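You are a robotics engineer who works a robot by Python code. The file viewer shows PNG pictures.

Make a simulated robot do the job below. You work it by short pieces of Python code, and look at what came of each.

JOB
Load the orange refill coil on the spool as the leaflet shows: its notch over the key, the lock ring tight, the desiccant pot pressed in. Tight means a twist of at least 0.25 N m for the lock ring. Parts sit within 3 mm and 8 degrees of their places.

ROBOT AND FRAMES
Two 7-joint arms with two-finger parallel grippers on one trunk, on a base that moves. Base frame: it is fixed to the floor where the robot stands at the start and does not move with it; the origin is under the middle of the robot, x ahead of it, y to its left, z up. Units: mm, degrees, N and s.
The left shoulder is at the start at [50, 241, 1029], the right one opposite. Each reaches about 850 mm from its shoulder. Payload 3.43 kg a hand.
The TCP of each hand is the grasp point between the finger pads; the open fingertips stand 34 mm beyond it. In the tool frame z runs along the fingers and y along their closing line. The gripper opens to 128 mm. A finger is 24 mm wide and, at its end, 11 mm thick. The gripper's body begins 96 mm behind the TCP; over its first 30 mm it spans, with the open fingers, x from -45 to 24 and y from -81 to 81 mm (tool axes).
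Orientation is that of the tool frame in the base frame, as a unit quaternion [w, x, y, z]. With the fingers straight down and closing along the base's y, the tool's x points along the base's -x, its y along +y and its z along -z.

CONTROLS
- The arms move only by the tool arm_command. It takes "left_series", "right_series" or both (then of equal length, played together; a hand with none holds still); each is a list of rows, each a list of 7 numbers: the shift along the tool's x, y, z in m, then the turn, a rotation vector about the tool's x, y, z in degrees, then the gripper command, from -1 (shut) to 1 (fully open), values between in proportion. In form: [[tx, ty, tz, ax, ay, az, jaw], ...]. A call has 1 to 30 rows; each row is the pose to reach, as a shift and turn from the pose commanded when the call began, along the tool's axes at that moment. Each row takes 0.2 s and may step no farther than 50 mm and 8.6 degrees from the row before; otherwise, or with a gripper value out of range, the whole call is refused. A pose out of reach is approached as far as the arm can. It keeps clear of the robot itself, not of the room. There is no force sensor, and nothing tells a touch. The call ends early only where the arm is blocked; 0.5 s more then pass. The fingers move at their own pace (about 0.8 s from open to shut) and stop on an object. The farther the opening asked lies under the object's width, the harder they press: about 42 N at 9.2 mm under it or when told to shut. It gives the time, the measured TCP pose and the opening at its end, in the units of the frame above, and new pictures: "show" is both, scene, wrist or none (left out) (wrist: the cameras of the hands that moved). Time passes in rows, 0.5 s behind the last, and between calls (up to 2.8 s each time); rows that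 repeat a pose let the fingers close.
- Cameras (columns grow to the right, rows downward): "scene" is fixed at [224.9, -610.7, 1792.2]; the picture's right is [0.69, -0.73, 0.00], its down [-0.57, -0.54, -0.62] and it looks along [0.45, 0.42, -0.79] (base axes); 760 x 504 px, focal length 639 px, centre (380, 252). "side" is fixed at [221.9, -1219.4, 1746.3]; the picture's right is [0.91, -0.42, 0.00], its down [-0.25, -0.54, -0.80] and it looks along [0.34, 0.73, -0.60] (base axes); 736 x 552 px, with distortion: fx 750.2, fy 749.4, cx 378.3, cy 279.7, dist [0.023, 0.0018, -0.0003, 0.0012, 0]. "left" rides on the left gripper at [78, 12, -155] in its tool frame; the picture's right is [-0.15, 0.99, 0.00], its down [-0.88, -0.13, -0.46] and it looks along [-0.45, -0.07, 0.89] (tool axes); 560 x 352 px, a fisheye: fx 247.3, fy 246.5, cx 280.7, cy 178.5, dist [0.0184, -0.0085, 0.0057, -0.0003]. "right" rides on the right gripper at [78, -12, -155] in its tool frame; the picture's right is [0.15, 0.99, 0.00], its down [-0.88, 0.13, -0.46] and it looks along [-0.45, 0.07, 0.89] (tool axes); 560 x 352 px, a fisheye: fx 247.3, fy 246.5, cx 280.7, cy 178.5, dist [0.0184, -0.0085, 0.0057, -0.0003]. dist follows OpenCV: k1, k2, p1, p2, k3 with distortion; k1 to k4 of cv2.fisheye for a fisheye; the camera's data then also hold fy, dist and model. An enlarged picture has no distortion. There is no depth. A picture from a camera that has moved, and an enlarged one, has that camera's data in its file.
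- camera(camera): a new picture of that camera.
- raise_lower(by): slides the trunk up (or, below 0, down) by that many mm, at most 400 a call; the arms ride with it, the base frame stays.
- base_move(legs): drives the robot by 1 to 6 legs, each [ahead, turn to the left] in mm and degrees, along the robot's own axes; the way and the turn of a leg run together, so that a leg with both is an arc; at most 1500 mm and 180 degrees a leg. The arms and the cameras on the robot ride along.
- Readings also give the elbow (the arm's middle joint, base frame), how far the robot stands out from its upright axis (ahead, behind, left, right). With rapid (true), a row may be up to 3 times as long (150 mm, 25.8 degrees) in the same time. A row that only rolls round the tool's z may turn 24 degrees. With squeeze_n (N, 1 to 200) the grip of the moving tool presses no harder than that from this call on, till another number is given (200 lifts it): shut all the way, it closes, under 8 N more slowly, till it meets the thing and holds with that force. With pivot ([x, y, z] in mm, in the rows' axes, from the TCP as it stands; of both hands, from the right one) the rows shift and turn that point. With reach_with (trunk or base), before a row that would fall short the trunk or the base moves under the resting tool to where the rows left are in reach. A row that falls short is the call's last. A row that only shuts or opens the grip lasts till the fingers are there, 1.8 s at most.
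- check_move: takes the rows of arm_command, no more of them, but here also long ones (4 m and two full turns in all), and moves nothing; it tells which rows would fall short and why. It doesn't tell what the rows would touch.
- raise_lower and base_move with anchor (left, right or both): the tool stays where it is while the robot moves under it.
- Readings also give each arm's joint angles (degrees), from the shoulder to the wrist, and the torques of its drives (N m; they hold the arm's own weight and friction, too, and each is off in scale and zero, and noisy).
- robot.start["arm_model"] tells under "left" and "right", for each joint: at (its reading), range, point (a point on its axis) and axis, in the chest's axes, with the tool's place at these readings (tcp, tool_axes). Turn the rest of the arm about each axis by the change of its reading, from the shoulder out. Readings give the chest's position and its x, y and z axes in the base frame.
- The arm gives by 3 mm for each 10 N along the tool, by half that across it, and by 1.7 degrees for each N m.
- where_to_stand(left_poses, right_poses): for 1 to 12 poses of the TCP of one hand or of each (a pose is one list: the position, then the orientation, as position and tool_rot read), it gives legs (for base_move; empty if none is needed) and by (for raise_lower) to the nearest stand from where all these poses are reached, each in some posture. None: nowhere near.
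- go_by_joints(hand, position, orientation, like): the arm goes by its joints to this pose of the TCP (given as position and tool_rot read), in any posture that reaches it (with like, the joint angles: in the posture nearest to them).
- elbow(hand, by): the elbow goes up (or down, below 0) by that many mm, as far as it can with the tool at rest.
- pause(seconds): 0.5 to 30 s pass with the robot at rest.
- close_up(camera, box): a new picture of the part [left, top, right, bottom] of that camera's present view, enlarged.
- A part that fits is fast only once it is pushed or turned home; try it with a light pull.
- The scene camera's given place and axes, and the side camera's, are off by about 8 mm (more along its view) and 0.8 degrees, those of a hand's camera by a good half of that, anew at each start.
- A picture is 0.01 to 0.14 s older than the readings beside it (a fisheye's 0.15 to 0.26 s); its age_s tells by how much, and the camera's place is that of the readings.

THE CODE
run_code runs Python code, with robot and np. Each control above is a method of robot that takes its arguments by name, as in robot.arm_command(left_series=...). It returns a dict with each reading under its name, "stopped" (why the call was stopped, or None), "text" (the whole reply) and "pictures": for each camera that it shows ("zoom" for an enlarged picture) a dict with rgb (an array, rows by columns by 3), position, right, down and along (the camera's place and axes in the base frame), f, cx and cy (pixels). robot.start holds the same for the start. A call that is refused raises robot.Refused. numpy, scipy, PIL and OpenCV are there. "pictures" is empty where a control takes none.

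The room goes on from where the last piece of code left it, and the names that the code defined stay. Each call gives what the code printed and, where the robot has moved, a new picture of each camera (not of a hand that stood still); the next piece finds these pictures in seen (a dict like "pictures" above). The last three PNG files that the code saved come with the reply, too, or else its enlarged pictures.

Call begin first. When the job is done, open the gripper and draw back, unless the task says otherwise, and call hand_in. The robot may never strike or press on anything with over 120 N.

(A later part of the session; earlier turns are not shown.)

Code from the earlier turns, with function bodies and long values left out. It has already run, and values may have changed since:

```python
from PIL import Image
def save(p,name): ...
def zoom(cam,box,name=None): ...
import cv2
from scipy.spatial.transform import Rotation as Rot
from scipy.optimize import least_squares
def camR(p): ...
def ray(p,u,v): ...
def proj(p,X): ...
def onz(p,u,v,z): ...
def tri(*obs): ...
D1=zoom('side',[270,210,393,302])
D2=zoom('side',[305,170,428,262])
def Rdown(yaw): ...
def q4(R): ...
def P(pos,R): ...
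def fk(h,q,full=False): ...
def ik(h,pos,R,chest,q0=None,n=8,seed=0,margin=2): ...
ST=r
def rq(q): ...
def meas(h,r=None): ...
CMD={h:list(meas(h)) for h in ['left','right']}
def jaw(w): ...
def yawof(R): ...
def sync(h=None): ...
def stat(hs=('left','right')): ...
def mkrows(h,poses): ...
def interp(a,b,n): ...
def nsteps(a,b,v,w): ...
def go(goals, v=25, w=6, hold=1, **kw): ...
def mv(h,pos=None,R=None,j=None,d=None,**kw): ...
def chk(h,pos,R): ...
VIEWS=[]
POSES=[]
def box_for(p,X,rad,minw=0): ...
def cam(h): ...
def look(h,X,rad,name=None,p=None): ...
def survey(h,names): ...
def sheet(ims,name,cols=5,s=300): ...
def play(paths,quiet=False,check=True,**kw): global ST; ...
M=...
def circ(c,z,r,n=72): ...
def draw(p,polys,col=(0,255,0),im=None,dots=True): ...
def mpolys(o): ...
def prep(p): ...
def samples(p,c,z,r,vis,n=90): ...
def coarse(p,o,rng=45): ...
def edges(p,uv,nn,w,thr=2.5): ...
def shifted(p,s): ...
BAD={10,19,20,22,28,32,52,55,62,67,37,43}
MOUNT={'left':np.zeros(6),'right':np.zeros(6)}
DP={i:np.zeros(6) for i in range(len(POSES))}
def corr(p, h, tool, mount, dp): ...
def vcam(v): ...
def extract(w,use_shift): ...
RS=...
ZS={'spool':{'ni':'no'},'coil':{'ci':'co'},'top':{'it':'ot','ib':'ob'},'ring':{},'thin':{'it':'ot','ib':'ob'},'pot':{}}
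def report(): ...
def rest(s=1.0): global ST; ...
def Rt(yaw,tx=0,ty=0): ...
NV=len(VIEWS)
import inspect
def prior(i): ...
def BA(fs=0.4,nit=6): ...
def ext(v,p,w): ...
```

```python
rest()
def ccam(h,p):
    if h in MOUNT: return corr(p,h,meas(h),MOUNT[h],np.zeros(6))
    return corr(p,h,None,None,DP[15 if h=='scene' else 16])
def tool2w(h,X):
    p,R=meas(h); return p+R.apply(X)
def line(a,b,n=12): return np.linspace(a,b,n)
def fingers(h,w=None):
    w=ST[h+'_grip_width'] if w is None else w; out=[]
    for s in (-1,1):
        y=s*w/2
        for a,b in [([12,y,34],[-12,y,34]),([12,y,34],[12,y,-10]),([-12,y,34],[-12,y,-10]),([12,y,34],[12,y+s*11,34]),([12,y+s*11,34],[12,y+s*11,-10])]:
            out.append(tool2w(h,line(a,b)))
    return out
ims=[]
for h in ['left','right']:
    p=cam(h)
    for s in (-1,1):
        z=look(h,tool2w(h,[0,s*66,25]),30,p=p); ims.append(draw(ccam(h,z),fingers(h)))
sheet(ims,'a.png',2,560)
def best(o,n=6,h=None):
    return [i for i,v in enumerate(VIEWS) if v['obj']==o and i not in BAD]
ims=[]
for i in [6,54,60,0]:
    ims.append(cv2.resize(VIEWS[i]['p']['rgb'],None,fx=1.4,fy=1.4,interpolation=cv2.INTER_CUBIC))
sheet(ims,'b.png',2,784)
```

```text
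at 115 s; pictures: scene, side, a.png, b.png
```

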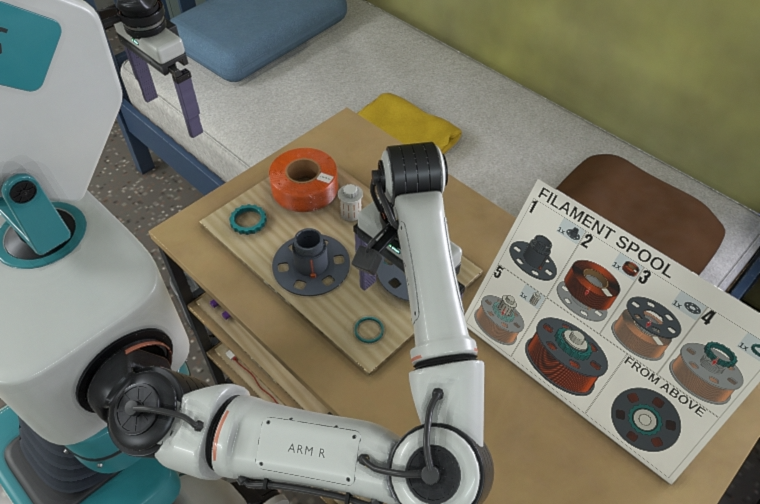

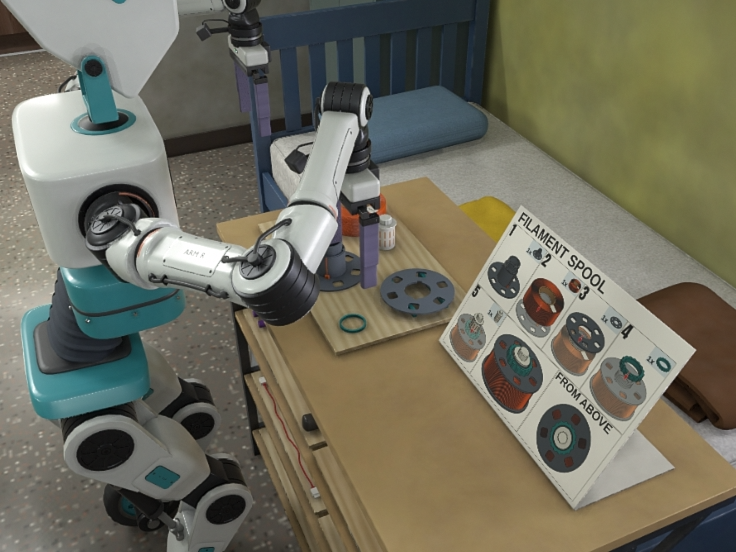

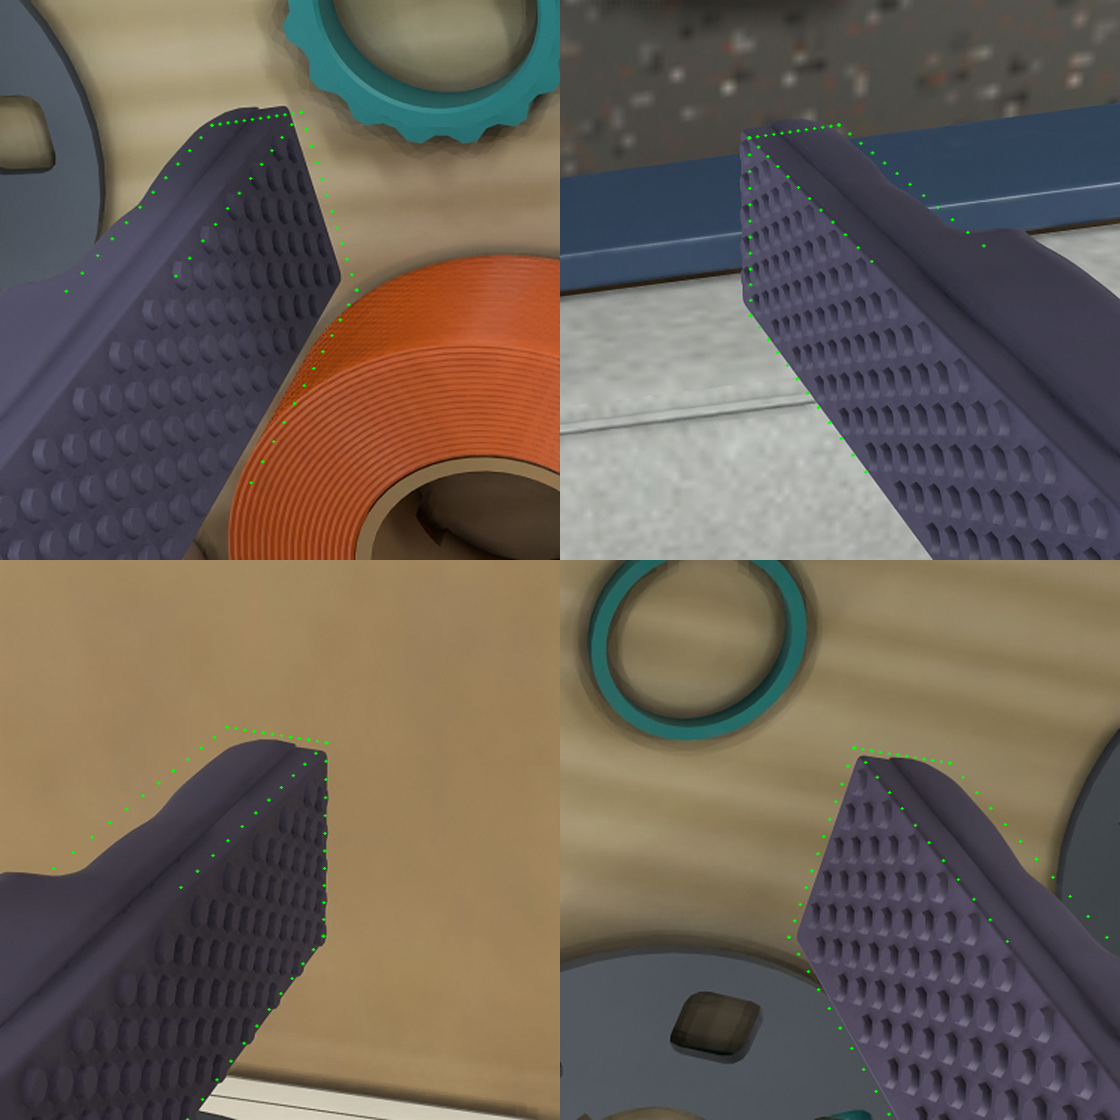

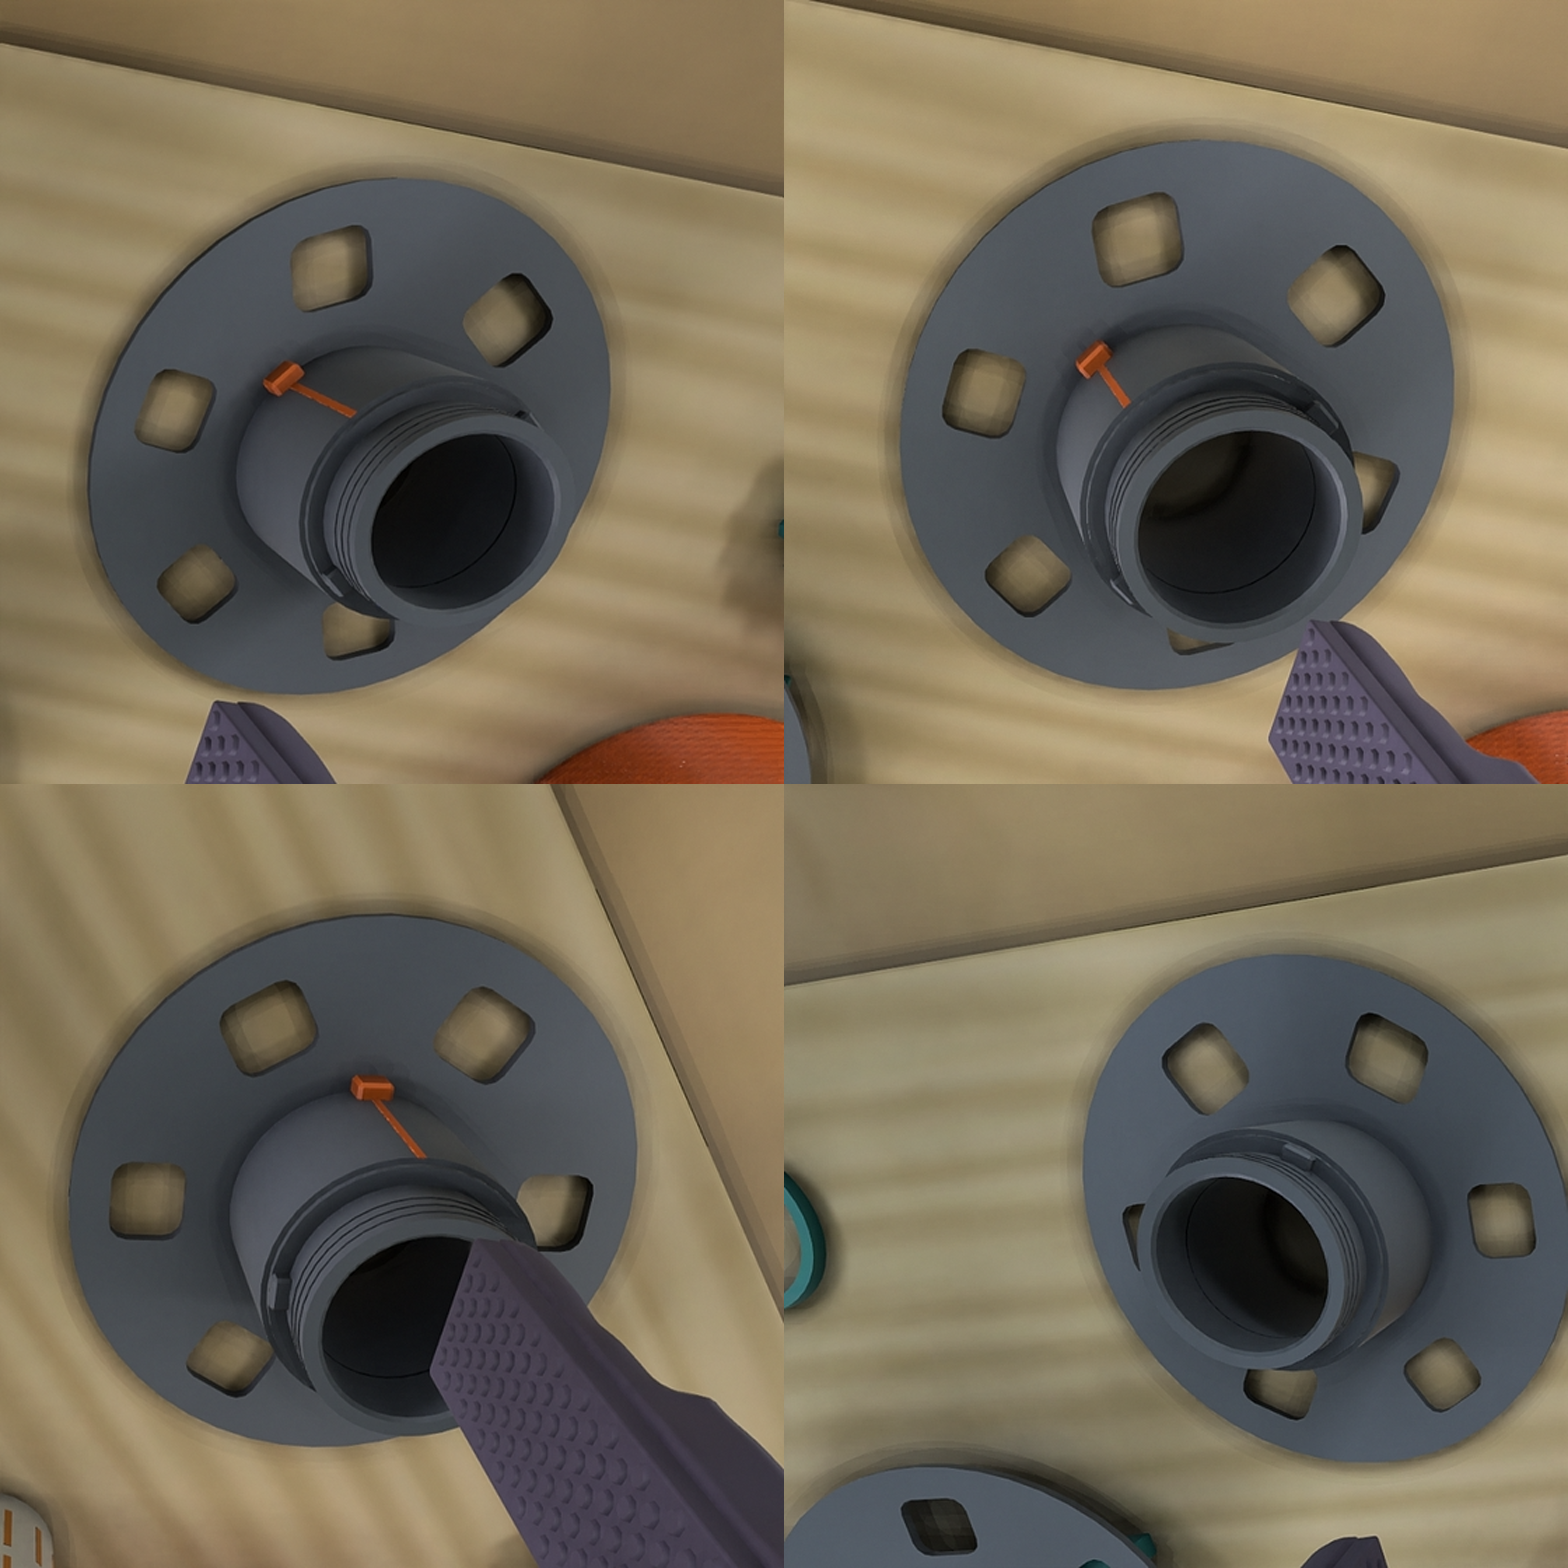

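```python
FZ={}
for h in ['left','right']:
    p=cam(h)
    for s in (-1,1): FZ[h,s]=(look(h,tool2w(h,[0,s*66,25]),30,p=p),meas(h))
FPX={('left',-1):[(288,107),(341,277)],('left',1):[(182,130),(184,299)],('right',-1):[(327,193),(326,380)],('right',1):[(299,197),(237,380)]}
def fres(h,mount,hw=11.7,yy=64.3):
    out=[]
    for s in (-1,1):
        z,t=FZ[h,s]; p=corr(z,h,t,mount,np.zeros(6))
        for sx,(u,v) in zip((1,-1),FPX[h,s]):
            o,d=ray(p,u,v); o=t[1].inv().apply(o-t[0]); d=t[1].inv().apply(d)
            X=o+d*(34-o[2])/d[2]; out.append(X[:2]-[sx*hw,s*yy])
    return np.array(out)
for h in MOUNT: print(h,fres(h,MOUNT[h]))
src=inspect.getsource(BA) if False else None
def BA2(fs=0.15,nit=6):
    x=[];ix={}
    def add(k,val):
        val=np.atleast_1d(val); ix[k]=np.arange(len(x),len(x)+len(val)); x.extend(val)
    for h in MOUNT: add(h,MOUNT[h])
    add('F',[0,0])
    for i in DP: add(('p',i),DP[i])
    for o in M:
        add((o,'c'),M[o]['c'])
        for k,cc in M[o]['circ'].items():
            if k not in ZS[o]: add((o,k,'z'),cc[0])
            if k not in RS[o]: add((o,k,'r'),cc[1])
        for k in ZS[o]: ix[(o,k,'z')]=ix[(o,ZS[o][k],'z')]
        for k in RS[o]: ix[(o,k,'r')]=ix[(o,RS[o][k],'r')]
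    x=np.array(x,float)
    def vres(v,x):
        p=corr(v['p'],v['h'],POSES[v['pid']].get('meas'),x[ix[v['h']]] if v['h'] in MOUNT else None,x[ix[('p',v['pid'])]])
        A=camR(p);o=v['obj'];out=[]
        for k,e in v['e'].items():
            if len(e)==0: continue
            d=np.c_[(e[:,0]-p['cx'])/p['f'],(e[:,1]-p['cy'])/p['f'],np.ones(len(e))]@A
            X=p['position']+d*((x[ix[(o,k,'z')]]-p['position'][2])/d[:,2])[:,None]
            out.append(np.linalg.norm(X[:,:2]-x[ix[(o,'c')]],axis=1)-x[ix[(o,k,'r')]])
        return np.concatenate(out) if out else np.zeros(0)
    def ff(x): return np.concatenate([fres(h,x[ix[h]],11.7+x[ix['F'][0]],64.3+x[ix['F'][1]]).ravel() for h in MOUNT])
    W=np.zeros(len(x)); W[ix['F']]=1/0.4**2
    for h in MOUNT: W[ix[h]]=1/np.array([6,6,8,.5,.5,.5])**2
    for i in DP: W[ix[('p',i)]]=1/(prior(i)*(0.7 if i>16 else 1))**2
    for it in range(nit):
        H=np.diag(W+1e-4); g=W*x; allr=[]
        r=ff(x); idx=list(range(14)); J=np.zeros((len(r),14))
        for j in idx:
            y=x.copy();y[j]+=1e-3;J[:,j]=(ff(y)-r)/1e-3
        H[:14,:14]+=J.T@J/0.3**2; g[:14]+=J.T@r/0.3**2
        for v in VIEWS:
            r=vres(v,x)
            if len(r)==0: continue
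            o=v['obj']; idx=list(ix[('p',v['pid'])])+(list(ix[v['h']]) if v['h'] in MOUNT else [])+sorted({int(j) for k in ix if isinstance(k,tuple) and k[0]==o for j in ix[k]})
            J=np.zeros((len(r),len(idx)))
            for a,j in enumerate(idx):
                y=x.copy();y[j]+=1e-3;J[:,a]=(vres(v,y)-r)/1e-3
            w=1/(1+(r/fs)**2)/0.4**2
            H[np.ix_(idx,idx)]+=J.T@(J*w[:,None]); g[idx]+=J.T@(w*r); allr.append(r)
        x=x-np.linalg.solve(H,g)
    for h in MOUNT: MOUNT[h]=x[ix[h]]
    for i in DP: DP[i]=x[ix[('p',i)]]
    for o in M:
        M[o]['c']=list(x[ix[(o,'c')]])
        for k,cc in M[o]['circ'].items(): cc[0]=float(x[ix[(o,k,'z')]][0]);cc[1]=float(x[ix[(o,k,'r')]][0])
    print('F',x[ix['F']],ff(x))
BA2();report()
for i in range(17,len(POSES)): print(i,POSES[i]['h'],DP[i])
def rect(p,c,z,half,s=700):
    # top view: +x up, +y left
    g=(np.arange(s)-(s-1)/2)*2*half/s; Y,X=np.meshgrid(c[1]-g,c[0]-g)
    uv=proj(p,np.c_[X.ravel(),Y.ravel(),np.full(s*s,z)]).reshape(s,s,2).astype(np.float32)
    return cv2.remap(p['rgb'],uv[...,0],uv[...,1],cv2.INTER_CUBIC)
def ang(p,u,v,z,c):
    X=onz(p,u,v,z); return round(float(np.degrees(np.arctan2(X[1]-c[1],X[0]-c[0]))),1),round(float(np.hypot(X[0]-c[0],X[1]-c[1])),1)
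cs=M['spool']['c'];cc_=M['coil']['c'];ct=M['top']['c']
sheet([rect(vcam(VIEWS[1]),cc_,M['coil']['circ']['co'][0],80),rect(vcam(VIEWS[50]),ct,M['top']['circ']['ot'][0],80),rect(vcam(VIEWS[54]),cs,M['spool']['circ']['ft'][0],80),rect(vcam(VIEWS[42]),cs,M['spool']['circ']['ft'][0]+55,40)],'a.png',2,700)
```

```text
left [[ 1.12 -0.95]
 [ 1.69 -1.02]
 [ 1.36 -1.18]
 [ 2.11 -1.15]]
right [[-0.95  0.43]
 [-0.81  0.65]
 [-0.69  0.61]
 [-0.56  0.8 ]]
F [-0.14  0.25] [ 0.23 -0.14  0.39 -0.26  0.18 -0.13  0.52 -0.15 -0.09  0.06 -0.3   0.24 -0.1   0.1  -0.31  0.23]
{'left': array([-3.47,  1.39, -8.33, -0.45, -0.18,  0.11]), 'right': array([-1.12, -1.95,  9.99, -0.01, -0.03, -0.66])}
spool [674.76   0.73] {'ft': (815.49, 74.87), 'fb': (811.73, 74.87), 'ni': (887.54, 21.9), 'no': (887.54, 26.51)}
coil [803.75 161.79] {'ci': (863.52, 32.58), 'co': (863.52, 36.76), 'ot': (863.11, 69.84), 'ob': (812.86, 69.84)}
top [ 798.57 -158.99] {'ot': (829.6, 74.82), 'it': (829.6, 27.09)}
ring [659.93 173.53] {'it': (824.7, 27.07), 'ib': (812.48, 27.07)}
thin [ 645.56 -183.65] {'ot': (817.71, 25.91), 'ob': (811.56, 25.91), 'it': (817.71, 22.42), 'ib': (811.56, 22.42)}
pot [820.46  38.94] {'lt': (872.29, 24.84), 'b': (813.64, 21.41)}
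17 left [-0.49  0.09  0.21 -0.   -0.07  0.03]
18 left [-0.72  0.59 -0.64 -0.01 -0.    0.09]
19 left [-0.58 -0.15  0.28  0.03  0.04 -0.03]
20 left [-1.29 -1.01  0.05 -0.02  0.03 -0.04]
21 left [ 0.13 -0.54 -0.25  0.   -0.01  0.01]
22 left [-0.6   1.4  -1.16 -0.    0.08 -0.05]
23 left [ 1.32 -1.12 -0.41 -0.07 -0.01 -0.08]
24 right [0.38 0.13 1.49 0.   0.02 0.05]
25 right [ 0.13 -0.02  0.47 -0.03  0.03 -0.05]
26 right [ 0.88  1.    0.25  0.08 -0.03  0.  ]
27 right [-0.03  1.03  0.52 -0.02 -0.11  0.03]
28 right [ 0.25  0.04  0.05  0.05  0.06 -0.04]
29 right [ 0.04 -0.56 -0.63  0.    0.05 -0.03]
30 right [-0.05 -0.36 -0.2  -0.   -0.02 -0.06]
31 right [ 0.49 -0.78 -0.02 -0.06 -0.09  0.02]
at 115 s; pictures: a.png
```

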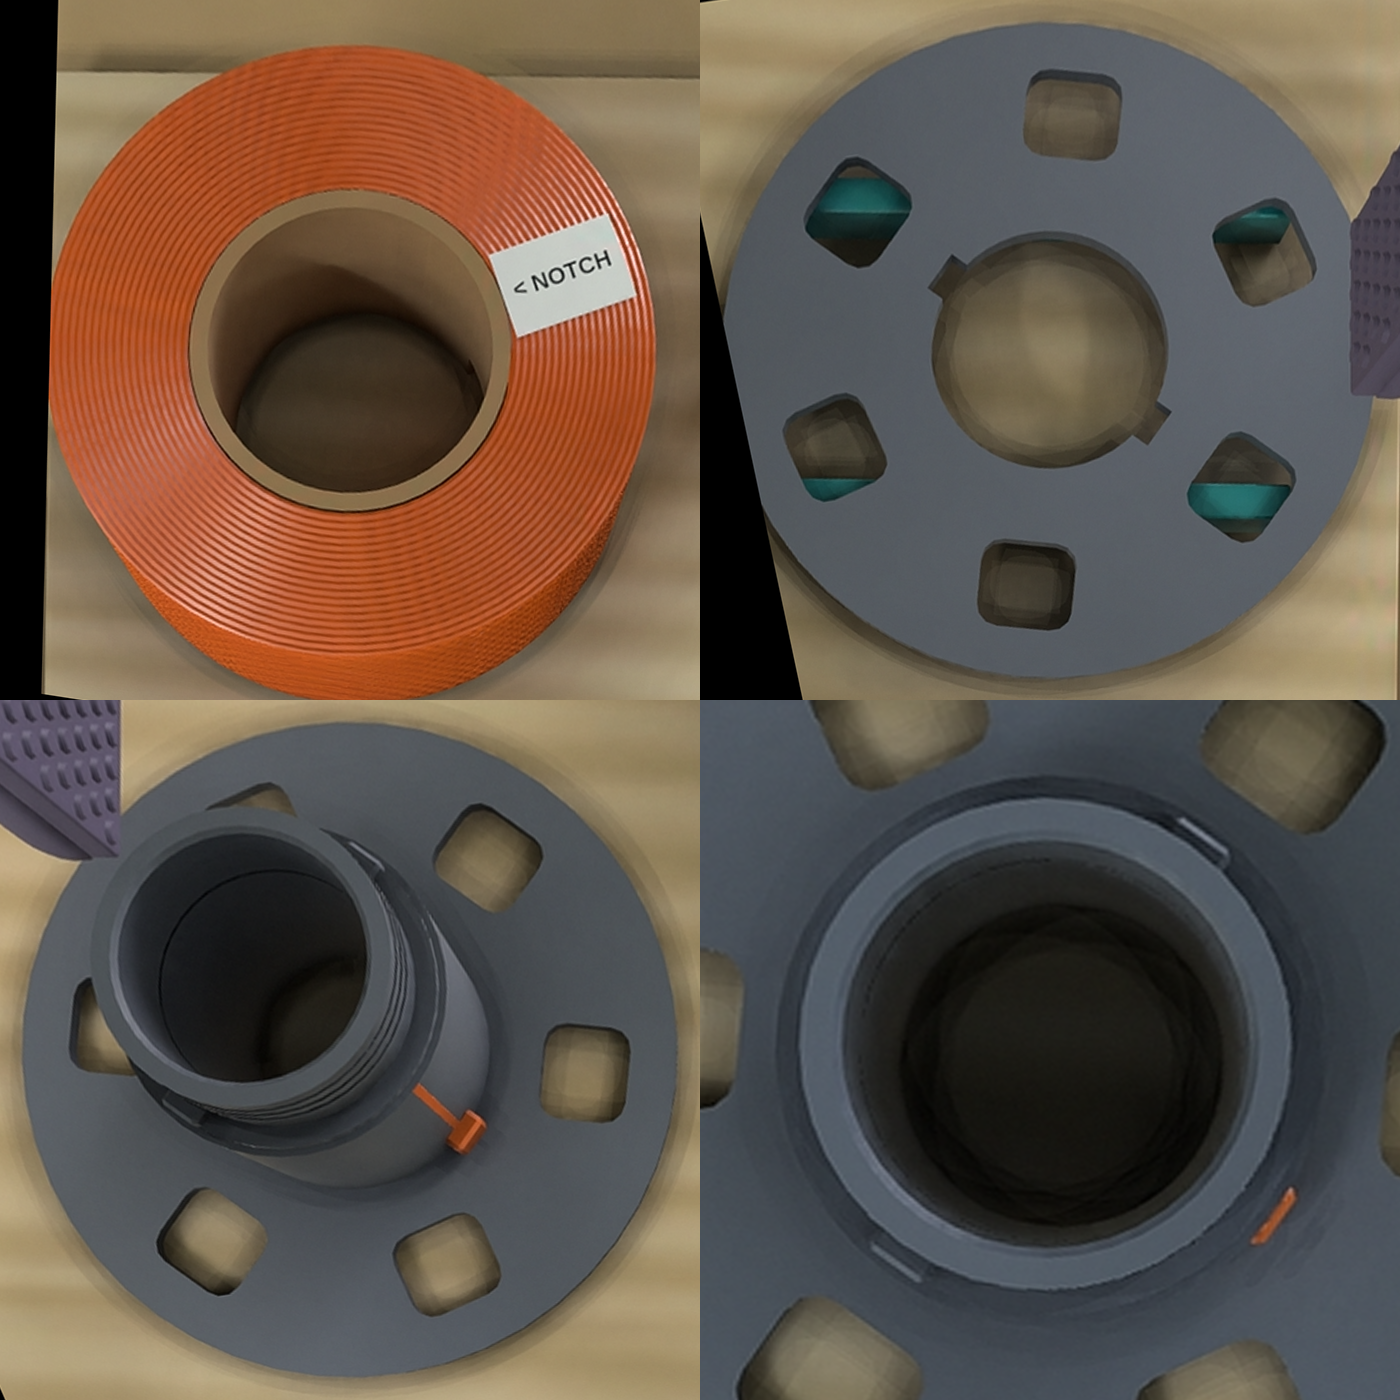

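```python
cs=np.array(M['spool']['c']);cc_=np.array(M['coil']['c']);ct=np.array(M['top']['c']);cr=np.array(M['ring']['c']);cp=np.array(M['pot']['c'])
def u_(a): return np.array([np.cos(np.radians(a)),np.sin(np.radians(a)),0])
def profile(p,c,az,r0,r1,z0,z1,k=10):
    # picture resampled on the vertical plane through the axis, at azimuth az
    r=np.arange(r0,r1,1/k); z=np.arange(z1,z0,-1/k); Rr,Z=np.meshgrid(r,z)
    X=np.array([c[0],c[1],0])+Rr.ravel()[:,None]*u_(az)+Z.ravel()[:,None]*np.array([0,0,1])
    uv=proj(p,X).reshape(len(z),len(r),2).astype(np.float32)
    im=cv2.remap(p['rgb'],uv[...,0],uv[...,1],cv2.INTER_CUBIC)
    for zz in range(int(np.ceil(z0/10))*10,int(z1),10):
        y=int((z1-zz)*k); cv2.line(im,(0,y),(15,y),(255,255,0),1); cv2.putText(im,str(zz),(17,y+4),0,0.4,(255,255,0),1)
    for rr in range(int(np.ceil(r0/10))*10,int(r1),10):
        x=int((rr-r0)*k); cv2.line(im,(x,0),(x,12),(255,255,0),1); cv2.putText(im,str(rr),(x-8,24),0,0.4,(255,255,0),1)
    return im
def azof(p,c): return np.degrees(np.arctan2(p['position'][1]-c[1],p['position'][0]-c[0]))
pD1=ccam('side',D1);pD2=ccam('side',D2)
a=profile(pD1,cs,azof(pD1,cs)+90,-42,42,795,910,7)
b=profile(pD2,cp,azof(pD2,cp)+90,-32,32,795,910,7)
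Image.fromarray(np.hstack([a,b])).save('a.png')
print(azof(pD1,cs))
# notch in the coil, best views
ims=[]
for i,v in enumerate(VIEWS):
    if v['obj']=='coil' and v['h'] in MOUNT and i not in BAD:
        p=vcam(v); N=np.r_[cc_,815]+32.6*u_(-70.7); d=p['position']-N; X=N+d*(863.5-815)/d[2]
        if np.hypot(*(X[:2]-cc_))<29 and len(ims)<6:
            r=np.arange(-12,12,0.05); z=np.arange(828,806,-0.05); Rr,Z=np.meshgrid(r,z)
            Xs=np.r_[cc_,0]+32.2*u_(-70.7)+Rr.ravel()[:,None]*u_(19.3)+Z.ravel()[:,None]*np.array([0,0,1])
            uv=proj(p,Xs).reshape(len(z),len(r),2).astype(np.float32)
            im=cv2.remap(p['rgb'],uv[...,0],uv[...,1],cv2.INTER_CUBIC); ims.append(np.clip(im*2.5,0,255).astype(np.uint8)); print(i)
sheet(ims,'b.png',3,480)
Image.fromarray(rect(vcam(VIEWS[3]),cr,824.7,40)).save('c.png')
```

```text
-110.54661987522569
30
104
112
at 115 s; pictures: a.png, b.png, c.png
```

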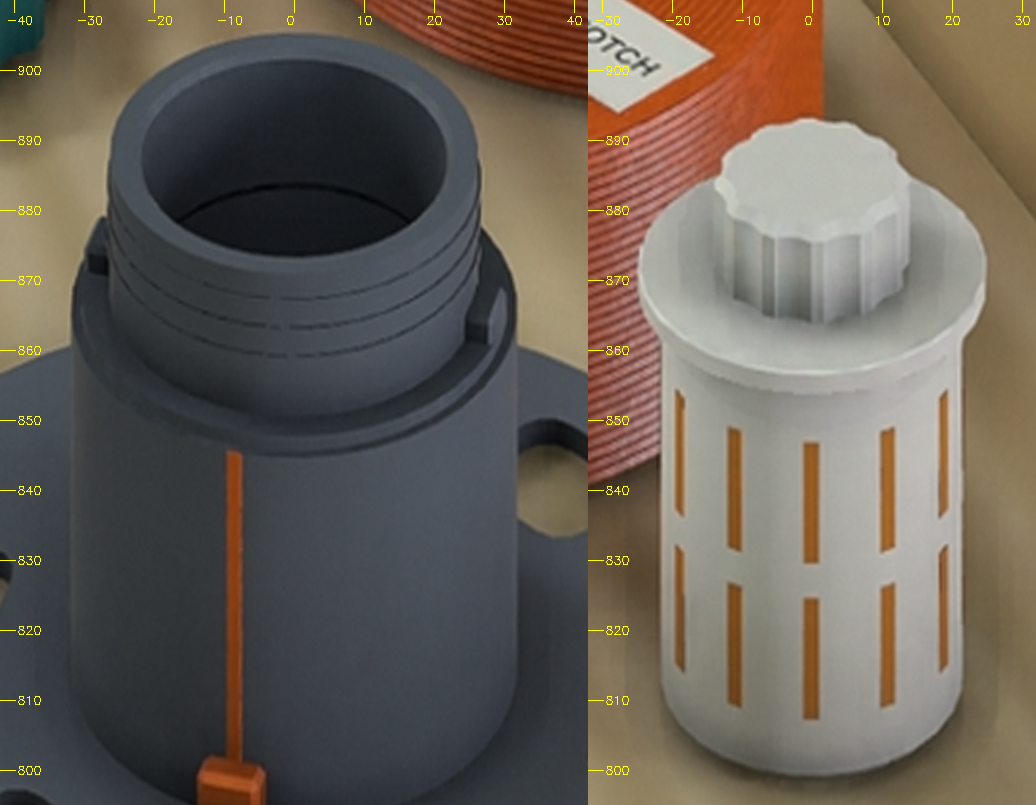

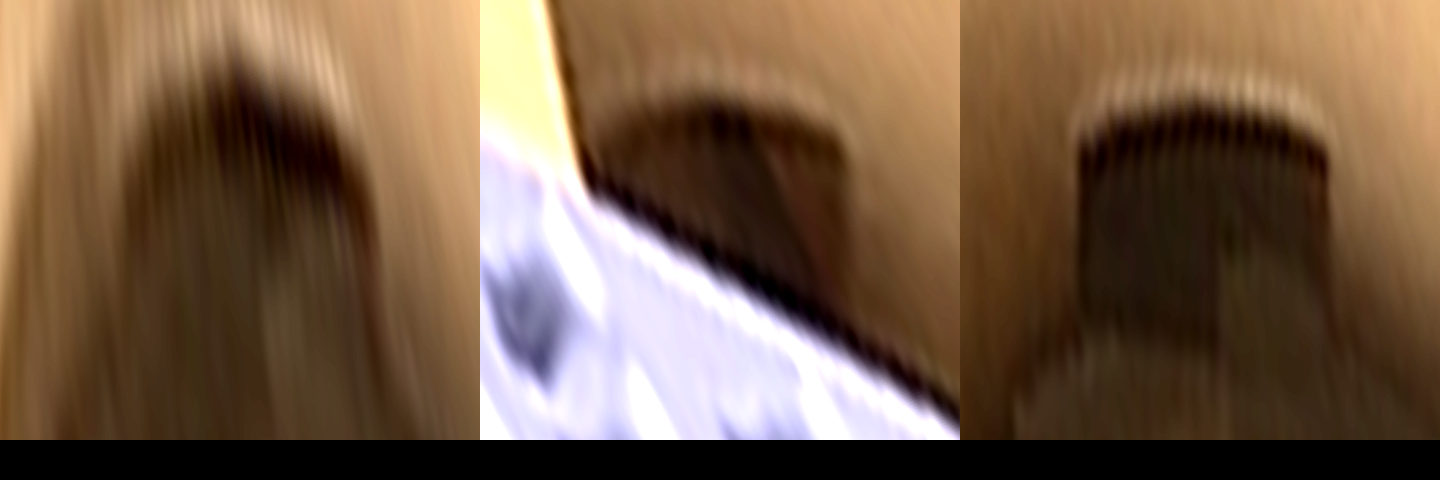

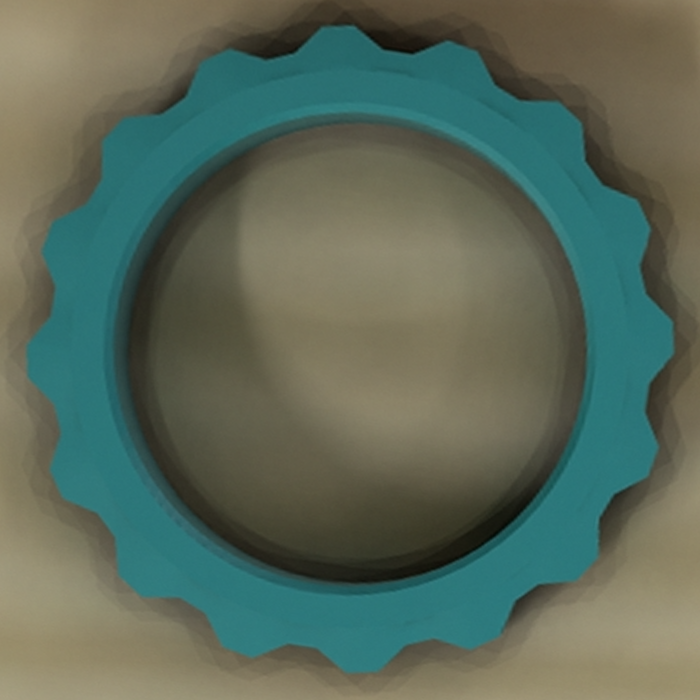

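```python
def snap(h,X,rad,p=None):
    z=look(h,X,rad,p=p); return ccam(h,z)
ZB=811.7
CIRC={'spool':[(3.8,74.87,'far'),(0,74.87,'near'),(75.85,21.9,'all'),(75.85,26.5,'all')],
      'neck':[(75.85,21.9,'all'),(75.85,26.5,'all')],
      'coil':[(51.8,32.58,'all'),(51.8,36.76,'all'),(51.4,69.84,'far'),(1.15,69.84,'near')],
      'top':[(4,74.82,'all'),(4,27.09,'all')],
      'ring':[(13,27.07,'near'),(0.8,27.07,'far')],
      'pot':[(60.6,24.84,'far'),(1.9,21.41,'near')]}
def Tof(x): return np.array(x[:3]),Rot.from_rotvec(np.radians([x[3],x[4],0])).as_matrix()
def local(p,x):
    t,R=Tof(x); q=dict(p); q['position']=R.T@(p['position']-t)
    for k in('right','down','along'): q[k]=R.T@p[k]
    return q
def fitobj(pics,circs,x0,free=(0,1),search=12,ws=(6,4,2.5),sig=None,verbose=True,keep=None):
    if isinstance(circs,str): circs=CIRC[circs]
    x=np.array(list(x0)+[0]*(5-len(x0)),float); free=list(free); xi=x.copy()
    for p in pics: prep(p)
    for it,w in enumerate(ws):
        E=[]
        for p in pics:
            q=local(p,x)
            if it==0 and search:
                M['tmp']=dict(c=[0,0],circ={i:list(c) for i,c in enumerate(circs)}); s,_=coarse(q,'tmp',search); del M['tmp']; q=shifted(q,s)
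            for z,r,vis in circs:
                uv,nn=samples(q,[0,0],z,r,vis,n=120)
                if keep is not None and len(uv):
                    k=keep(p,uv,z,r); uv=uv[k];nn=nn[k]
                if len(uv):
                    e=edges(p,uv,nn,w)
                    if len(e): E.append((p,z,r,e))
        def res(y):
            xx=x.copy();xx[free]=y;out=[]
            for p,z,r,e in E:
                q=local(p,xx); d=np.c_[(e[:,0]-q['cx'])/q['f'],(e[:,1]-q['cy'])/q['f'],np.ones(len(e))]@camR(q)
                X=q['position']+d*((z-q['position'][2])/d[:,2])[:,None]; out.append(np.hypot(X[:,0],X[:,1])-r)
            return np.concatenate(out)
        s=least_squares(res,x[free],loss='cauchy',f_scale=0.4 if it==0 else 0.15); x[free]=s.x
    r=res(x[free])
    if verbose: print('fit',x,'n',len(r),'inl',int((abs(r)<0.25).sum()),'med %.2f'%np.median(abs(r)))
    return x
def opolys(circs,x,n=60):
    if isinstance(circs,str): circs=CIRC[circs]
    t,R=Tof(list(x)+[0]*(5-len(x))); return [circ([0,0],z,r,n)@R.T+t for z,r,_ in circs]
def label(p,x):
    t,R=Tof(x); q=local(p,x); im=rect(q,[0,0],51.6,80,640).astype(int)
    g=(np.arange(640)-319.5)*0.25; Y,X=np.meshgrid(-g,-g); rr=np.hypot(X,Y)
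    m=((im[...,2]>0.8*im[...,0])&(im.min(2)>110)&(rr>36)&(rr<69)).astype(np.uint8)
    m=cv2.morphologyEx(m,cv2.MORPH_OPEN,np.ones((3,3),np.uint8)); m=cv2.morphologyEx(m,cv2.MORPH_CLOSE,np.ones((9,9),np.uint8))
    cn=max(cv2.findContours(m,cv2.RETR_EXTERNAL,cv2.CHAIN_APPROX_NONE)[0],key=cv2.contourArea)
    (u,v),(a,b),th=cv2.minAreaRect(cn); xx,yy=(319.5-v)/4,(319.5-u)/4
    print('label ang %.2f r %.1f size %.1f %.1f'%(np.degrees(np.arctan2(yy,xx)),np.hypot(xx,yy),a/4,b/4)); return np.degrees(np.arctan2(yy,xx))
C0=np.r_[cc_,0]
mv('left',C0+57*u_(55)+[0,0,930],55); rest()
p=snap('left',[*cc_,850],85); xc=fitobj([p],'coil',[*cc_,ZB],free=(0,1,2)); label(p,xc)
Image.fromarray(draw(p,opolys('coil',xc)+fingers('left'))).save('a.png')
```

```text
left [834.3 209.9 928.5] yaw 54.8 z [-0.  0. -1.] err [-2.14  1.42 -1.5 ] [ 0.26  0.   -0.23] w 127.9 q [ 103   21 -113   54  110  -83   84] tq [16.13, 1.18, 3.65, -3.05, 0.15, 0.08, 0.12]
fit [804.24 162.87 811.19   0.     0.  ] n 357 inl 321 med 0.05
label ang -70.52 r 51.4 size 20.1 29.0
at 119 s; pictures: scene, left, side, a.png
```

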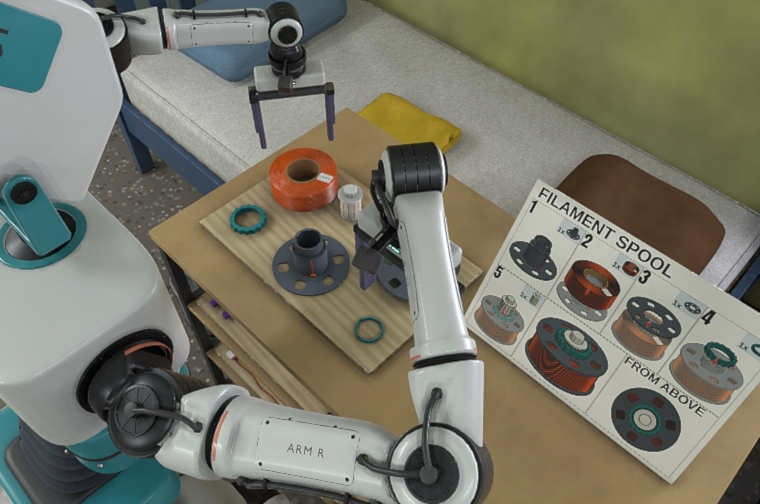

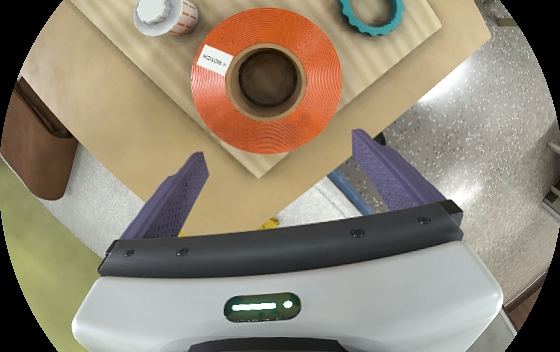

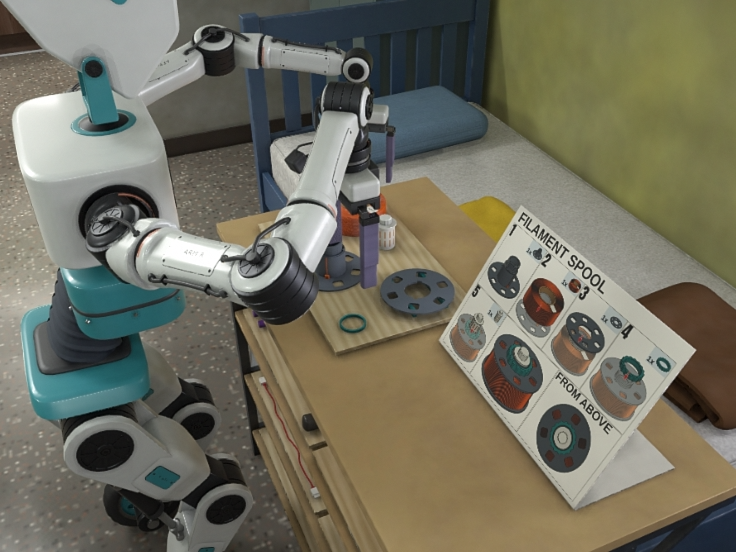

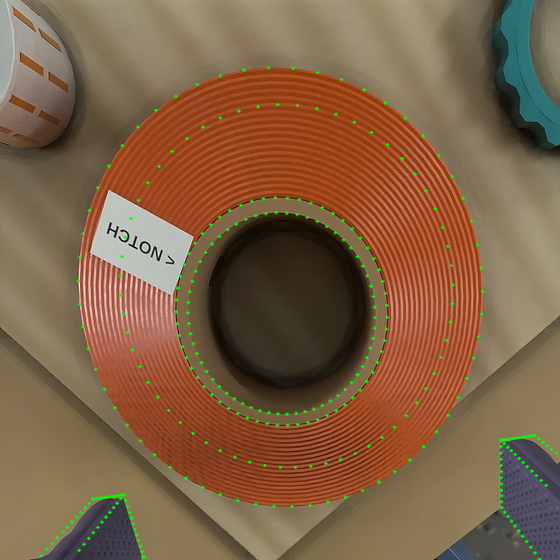

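```python
def intool(h,X):
    p,R=meas(h); return R.inv().apply(np.array(X[:3])-p)
print(intool('left',xc))
mv('left',d=[1.5,0,-76],v=15); rest()
p=snap('left',[*cc_,850],85); xc=fitobj([p],'coil',[*cc_,ZB],free=(0,1,2)); t=intool('left',xc); print(t)
d=CMD['left'][1].apply([t[0]-46,t[1],0]); mv('left',d=d,v=4); rest()
p=snap('left',[*cc_,850],90); xc=fitobj([p],'coil',[*cc_,ZB],free=(0,1,2)); t=intool('left',xc); print(t)
Image.fromarray(draw(p,opolys('coil',xc)+fingers('left'))).save('a.png')
```

```text
[ 56.29  -3.09 117.5 ]
left [836.1 209.4 852.6] yaw 54.8 z [-0.  0. -1.] err [-1.84  0.92 -1.4 ] [ 0.26  0.   -0.23] w 127.9 q [  95   21 -113   52  107  -76   84] tq [15.52, 1.54, 3.6, -2.93, 0.12, 0.09, 0.11]
fit [808.86 158.91 811.75   0.     0.  ] n 156 inl 57 med 0.38
[57.29 -7.24 40.63]
left [835.6 196.7 853.7] yaw 54.8 z [-0.  0. -1.] err [-1.79  1.62 -0.3 ] [ 0.26  0.   -0.23] w 127.9 q [  95   19 -112   52  106  -77   85] tq [15.43, 0.81, 3.78, -3.46, 0.23, -0.03, 0.07]
fit [804.28 168.42 812.31   0.     0.  ] n 164 inl 46 med 0.45
[41.54  9.13 41.16]
at 124 s; pictures: scene, left, side, a.png
```

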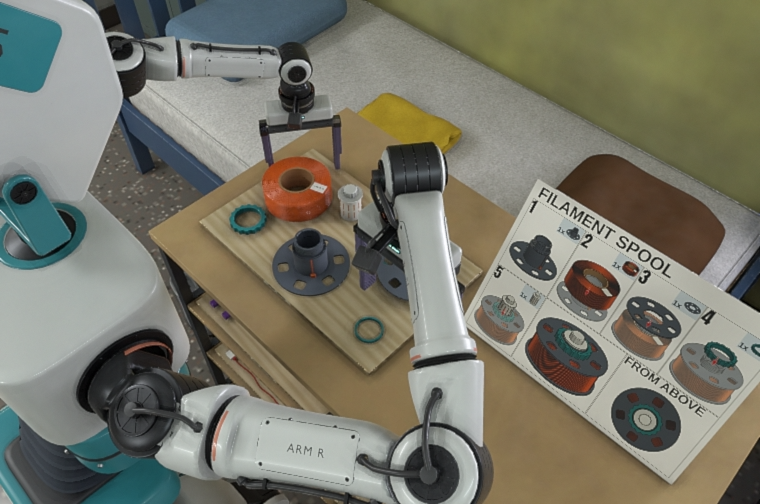

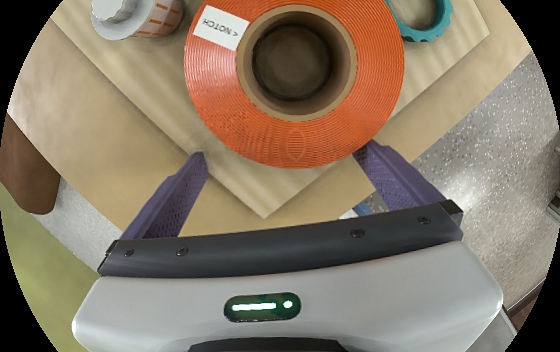

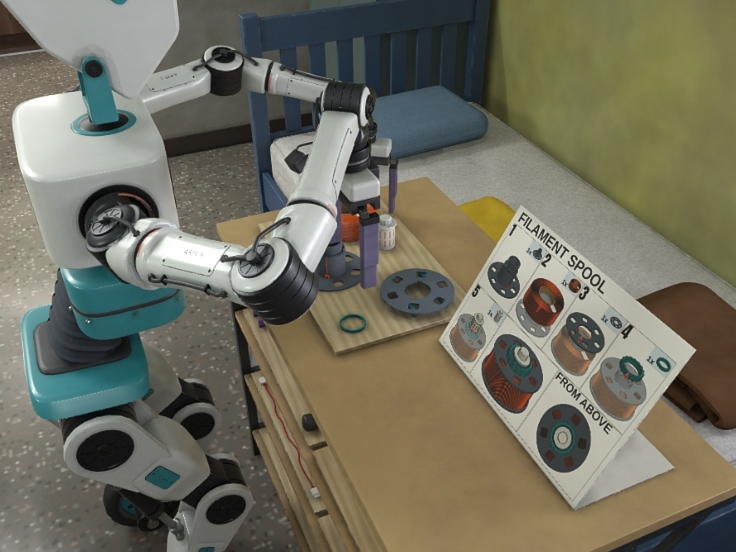

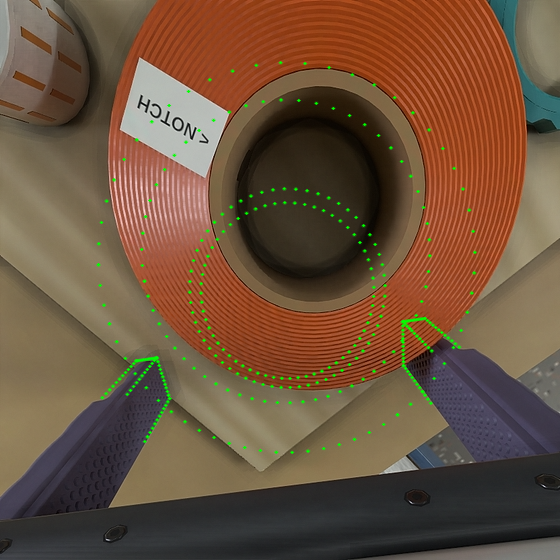

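```python
import os
fs=sorted(os.listdir('.'),key=lambda f:os.path.getmtime(f))[-14:]; print(fs)
zs=[f for f in fs if 'zoom' in f][-3:]
sheet([np.array(Image.open(f).convert('RGB')) for f in zs],'a.png',3,500)
X=onz(p,316,190,863.5); print(X)
p=snap('left',[X[0],X[1],850],90); xc=fitobj([p],'coil',[X[0],X[1],ZB],free=(0,1,2),search=25); print(intool('left',xc)); 
Image.fromarray(draw(p,opolys('coil',xc)+fingers('left'))).save('b.png')
q=ccam('scene',zoom('scene',[220,110,380,240])); 
Image.fromarray(draw(q,opolys('coil',xc)+fingers('left')+opolys('ring',[*cr,ZB])+opolys('pot',[*cp,ZB]))).save('c.png')
```

```text
['now.json', 'printed.txt', 'b.png', 'c.png', 'a.png', '.new', '.shown', '.mark', 'pics', '.link']
Traceback (most recent call last):
  File "code27", line 5, in <module>
    sheet([np.array(Image.open(f).convert('RGB')) for f in zs],'a.png',3,500)
    ~~~~~^^^^^^^^^^^^^^^^^^^^^^^^^^^^^^^^^^^^^^^^^^^^^^^^^^^^^^^^^^^^^^^^^^^^
  File "code14", line 57, in sheet
    Image.fromarray(S).save(name)
    ~~~~~~~~~~~~~~~~~~~~~~~^^^^^^
ValueError: cannot write empty image
at 124 s; pictures: none, as the robot has not moved
```

```python
fs=sorted(os.listdir('pics')); print(fs[-14:])
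zs=[f for f in fs if 'zoom' in f and f.endswith('.png')][-3:]
sheet([np.array(Image.open('pics/'+f).convert('RGB')) for f in zs],'a.png',3,500)
X=onz(p,316,190,863.5); print(X)
p=snap('left',[X[0],X[1],850],90); xc=fitobj([p],'coil',[X[0],X[1],ZB],free=(0,1,2),search=25); print(intool('left',xc)); 
Image.fromarray(draw(p,opolys('coil',xc)+fingers('left'))).save('b.png')
q=ccam('scene',zoom('scene',[220,110,380,240])); 
Image.fromarray(draw(q,opolys('coil',xc)+fingers('left')+opolys('ring',[*cr,ZB])+opolys('pot',[*cp,ZB]))).save('c.png')
```

```text
['307_zoom.json', '307_zoom.png', '311_left.json', '311_left.png', '312_zoom.json', '312_zoom.png', '313_left.json', '313_left.png', '313_right.json', '313_right.png', '313_scene.json', '313_scene.png', '313_side.json', '313_side.png']
[772.16 148.96 863.5 ]
fit [775.21 152.49 812.26   0.     0.  ] n 330 inl 291 med 0.07
[71.32 23.68 41.15]
at 124 s; pictures: a.png, b.png, c.png
```

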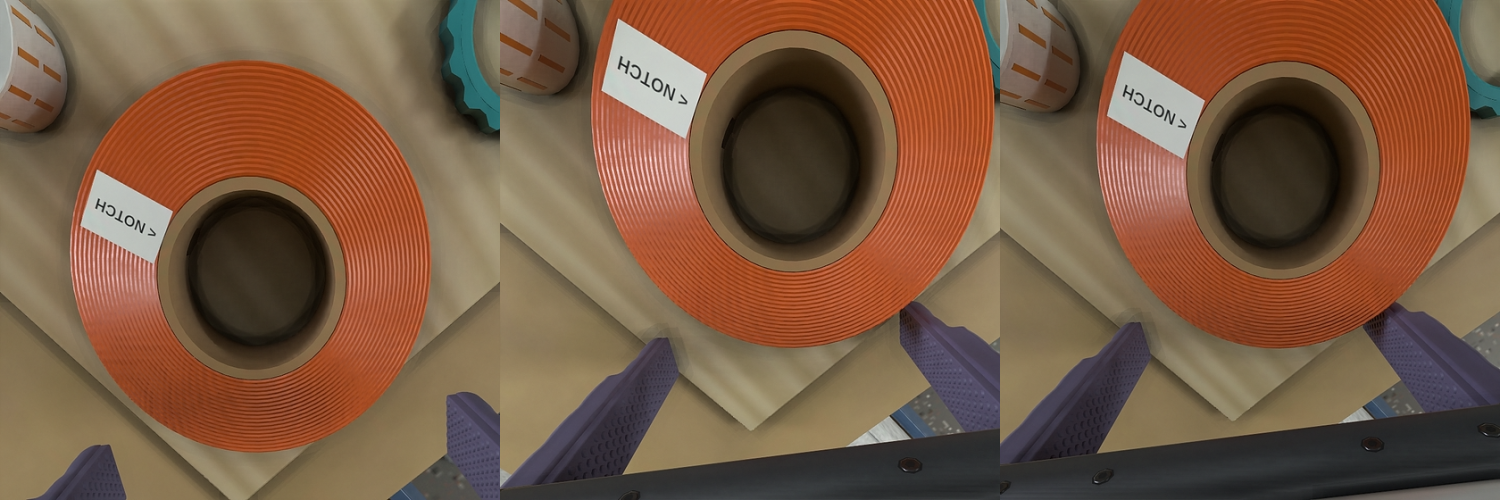

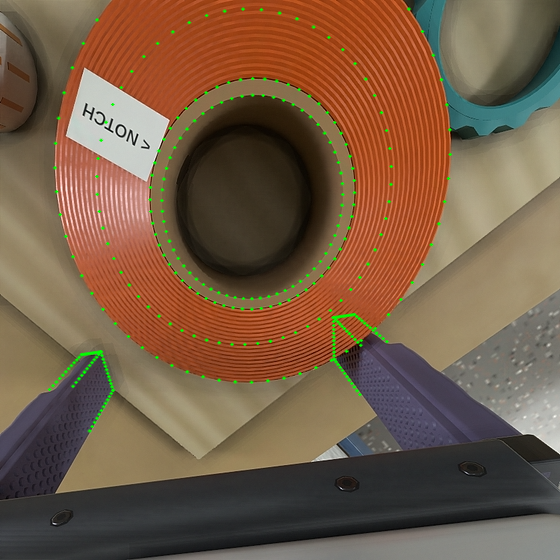

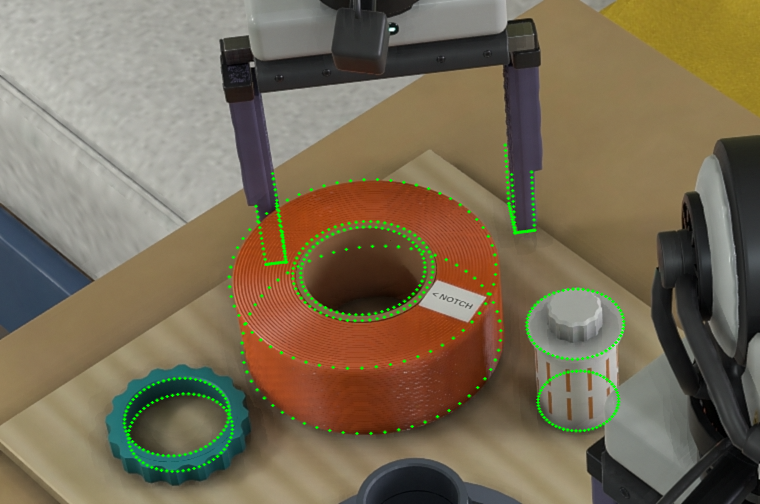

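```python
import json
print(zs); J=json.load(open('pics/'+zs[1].replace('.png','.json'))); print(J)
pm={k:(np.array(v) if isinstance(v,list) else v) for k,v in J.items()}; pm['rgb']=np.array(Image.open('pics/'+zs[1]).convert('RGB'))
tm=(np.array([836.1,209.4,852.6]),meas('left')[1])
pm=corr(pm,'left',tm,MOUNT['left'],np.zeros(6))
xm=fitobj([pm],'coil',[775,152,ZB],free=(0,1,2),search=40); print(tm[1].inv().apply(xm[:3]-tm[0]))
Image.fromarray(draw(pm,opolys('coil',xm)+opolys('ring',[*cr,ZB])+opolys('pot',[*cp,ZB]))).save('a.png')
label(p,xc)
print(ST['text'])
```

```text
['301_zoom.png', '307_zoom.png', '312_zoom.png']
{'position': [782.0, 151.8, 1008.6], 'right': [-0.7249, 0.6888, 0.0037], 'down': [0.6137, 0.6433, 0.4577], 'along': [0.3129, 0.3341, -0.8891], 'f': 415.6, 'cx': 323.7, 'cy': 424.8, 'age_s': 0.195}
fit [775.89 152.78 812.81   0.     0.  ] n 323 inl 274 med 0.08
[81.12 16.42 39.55]
label ang -71.24 r 51.4 size 19.9 29.0
time_s: 123.9
left_position: [835.7, 196.9, 853.6]
left_tool_rot: [0.001, -0.46, 0.888, 0.002]
left_grip_width: 127.9
left_joint angles: [94.6, 19.3, -112.4, 52.0, 106.5, -76.6, 84.8]
left_joint torques: [15.63, 1.21, 3.61, -3.27, 0.26, -0.03, 0.07]
left_elbow: [572.1, 325.2, 1156.0]
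right_position: [597.5, -300.3, 1079.3]
right_tool_rot: [0.001, 0.001, 1.0, -0.001]
right_grip_width: 128.0
right_joint angles: [115.7, 63.4, -86.3, 111.9, -68.6, 109.9, -127.5]
right_joint torques: [9.16, -3.47, 4.82, -1.45, -0.01, 0.09, -0.02]
right_elbow: [411.7, -511.1, 1205.1]
trunk travel left (down, up): [-310.0, 91.0]
robot x, y, heading: [225.1, -0.3, -0.2]
stands out: [686.0, 280.0, 398.0, 573.0]
chest position: [224.7, -0.3, 1137.1]
chest axes: [[1.0, -0.0026, 0.0], [0.0026, 1.0, 0.0], [0.0, 0.0, 1.0]]
at 124 s; pictures: a.png
```

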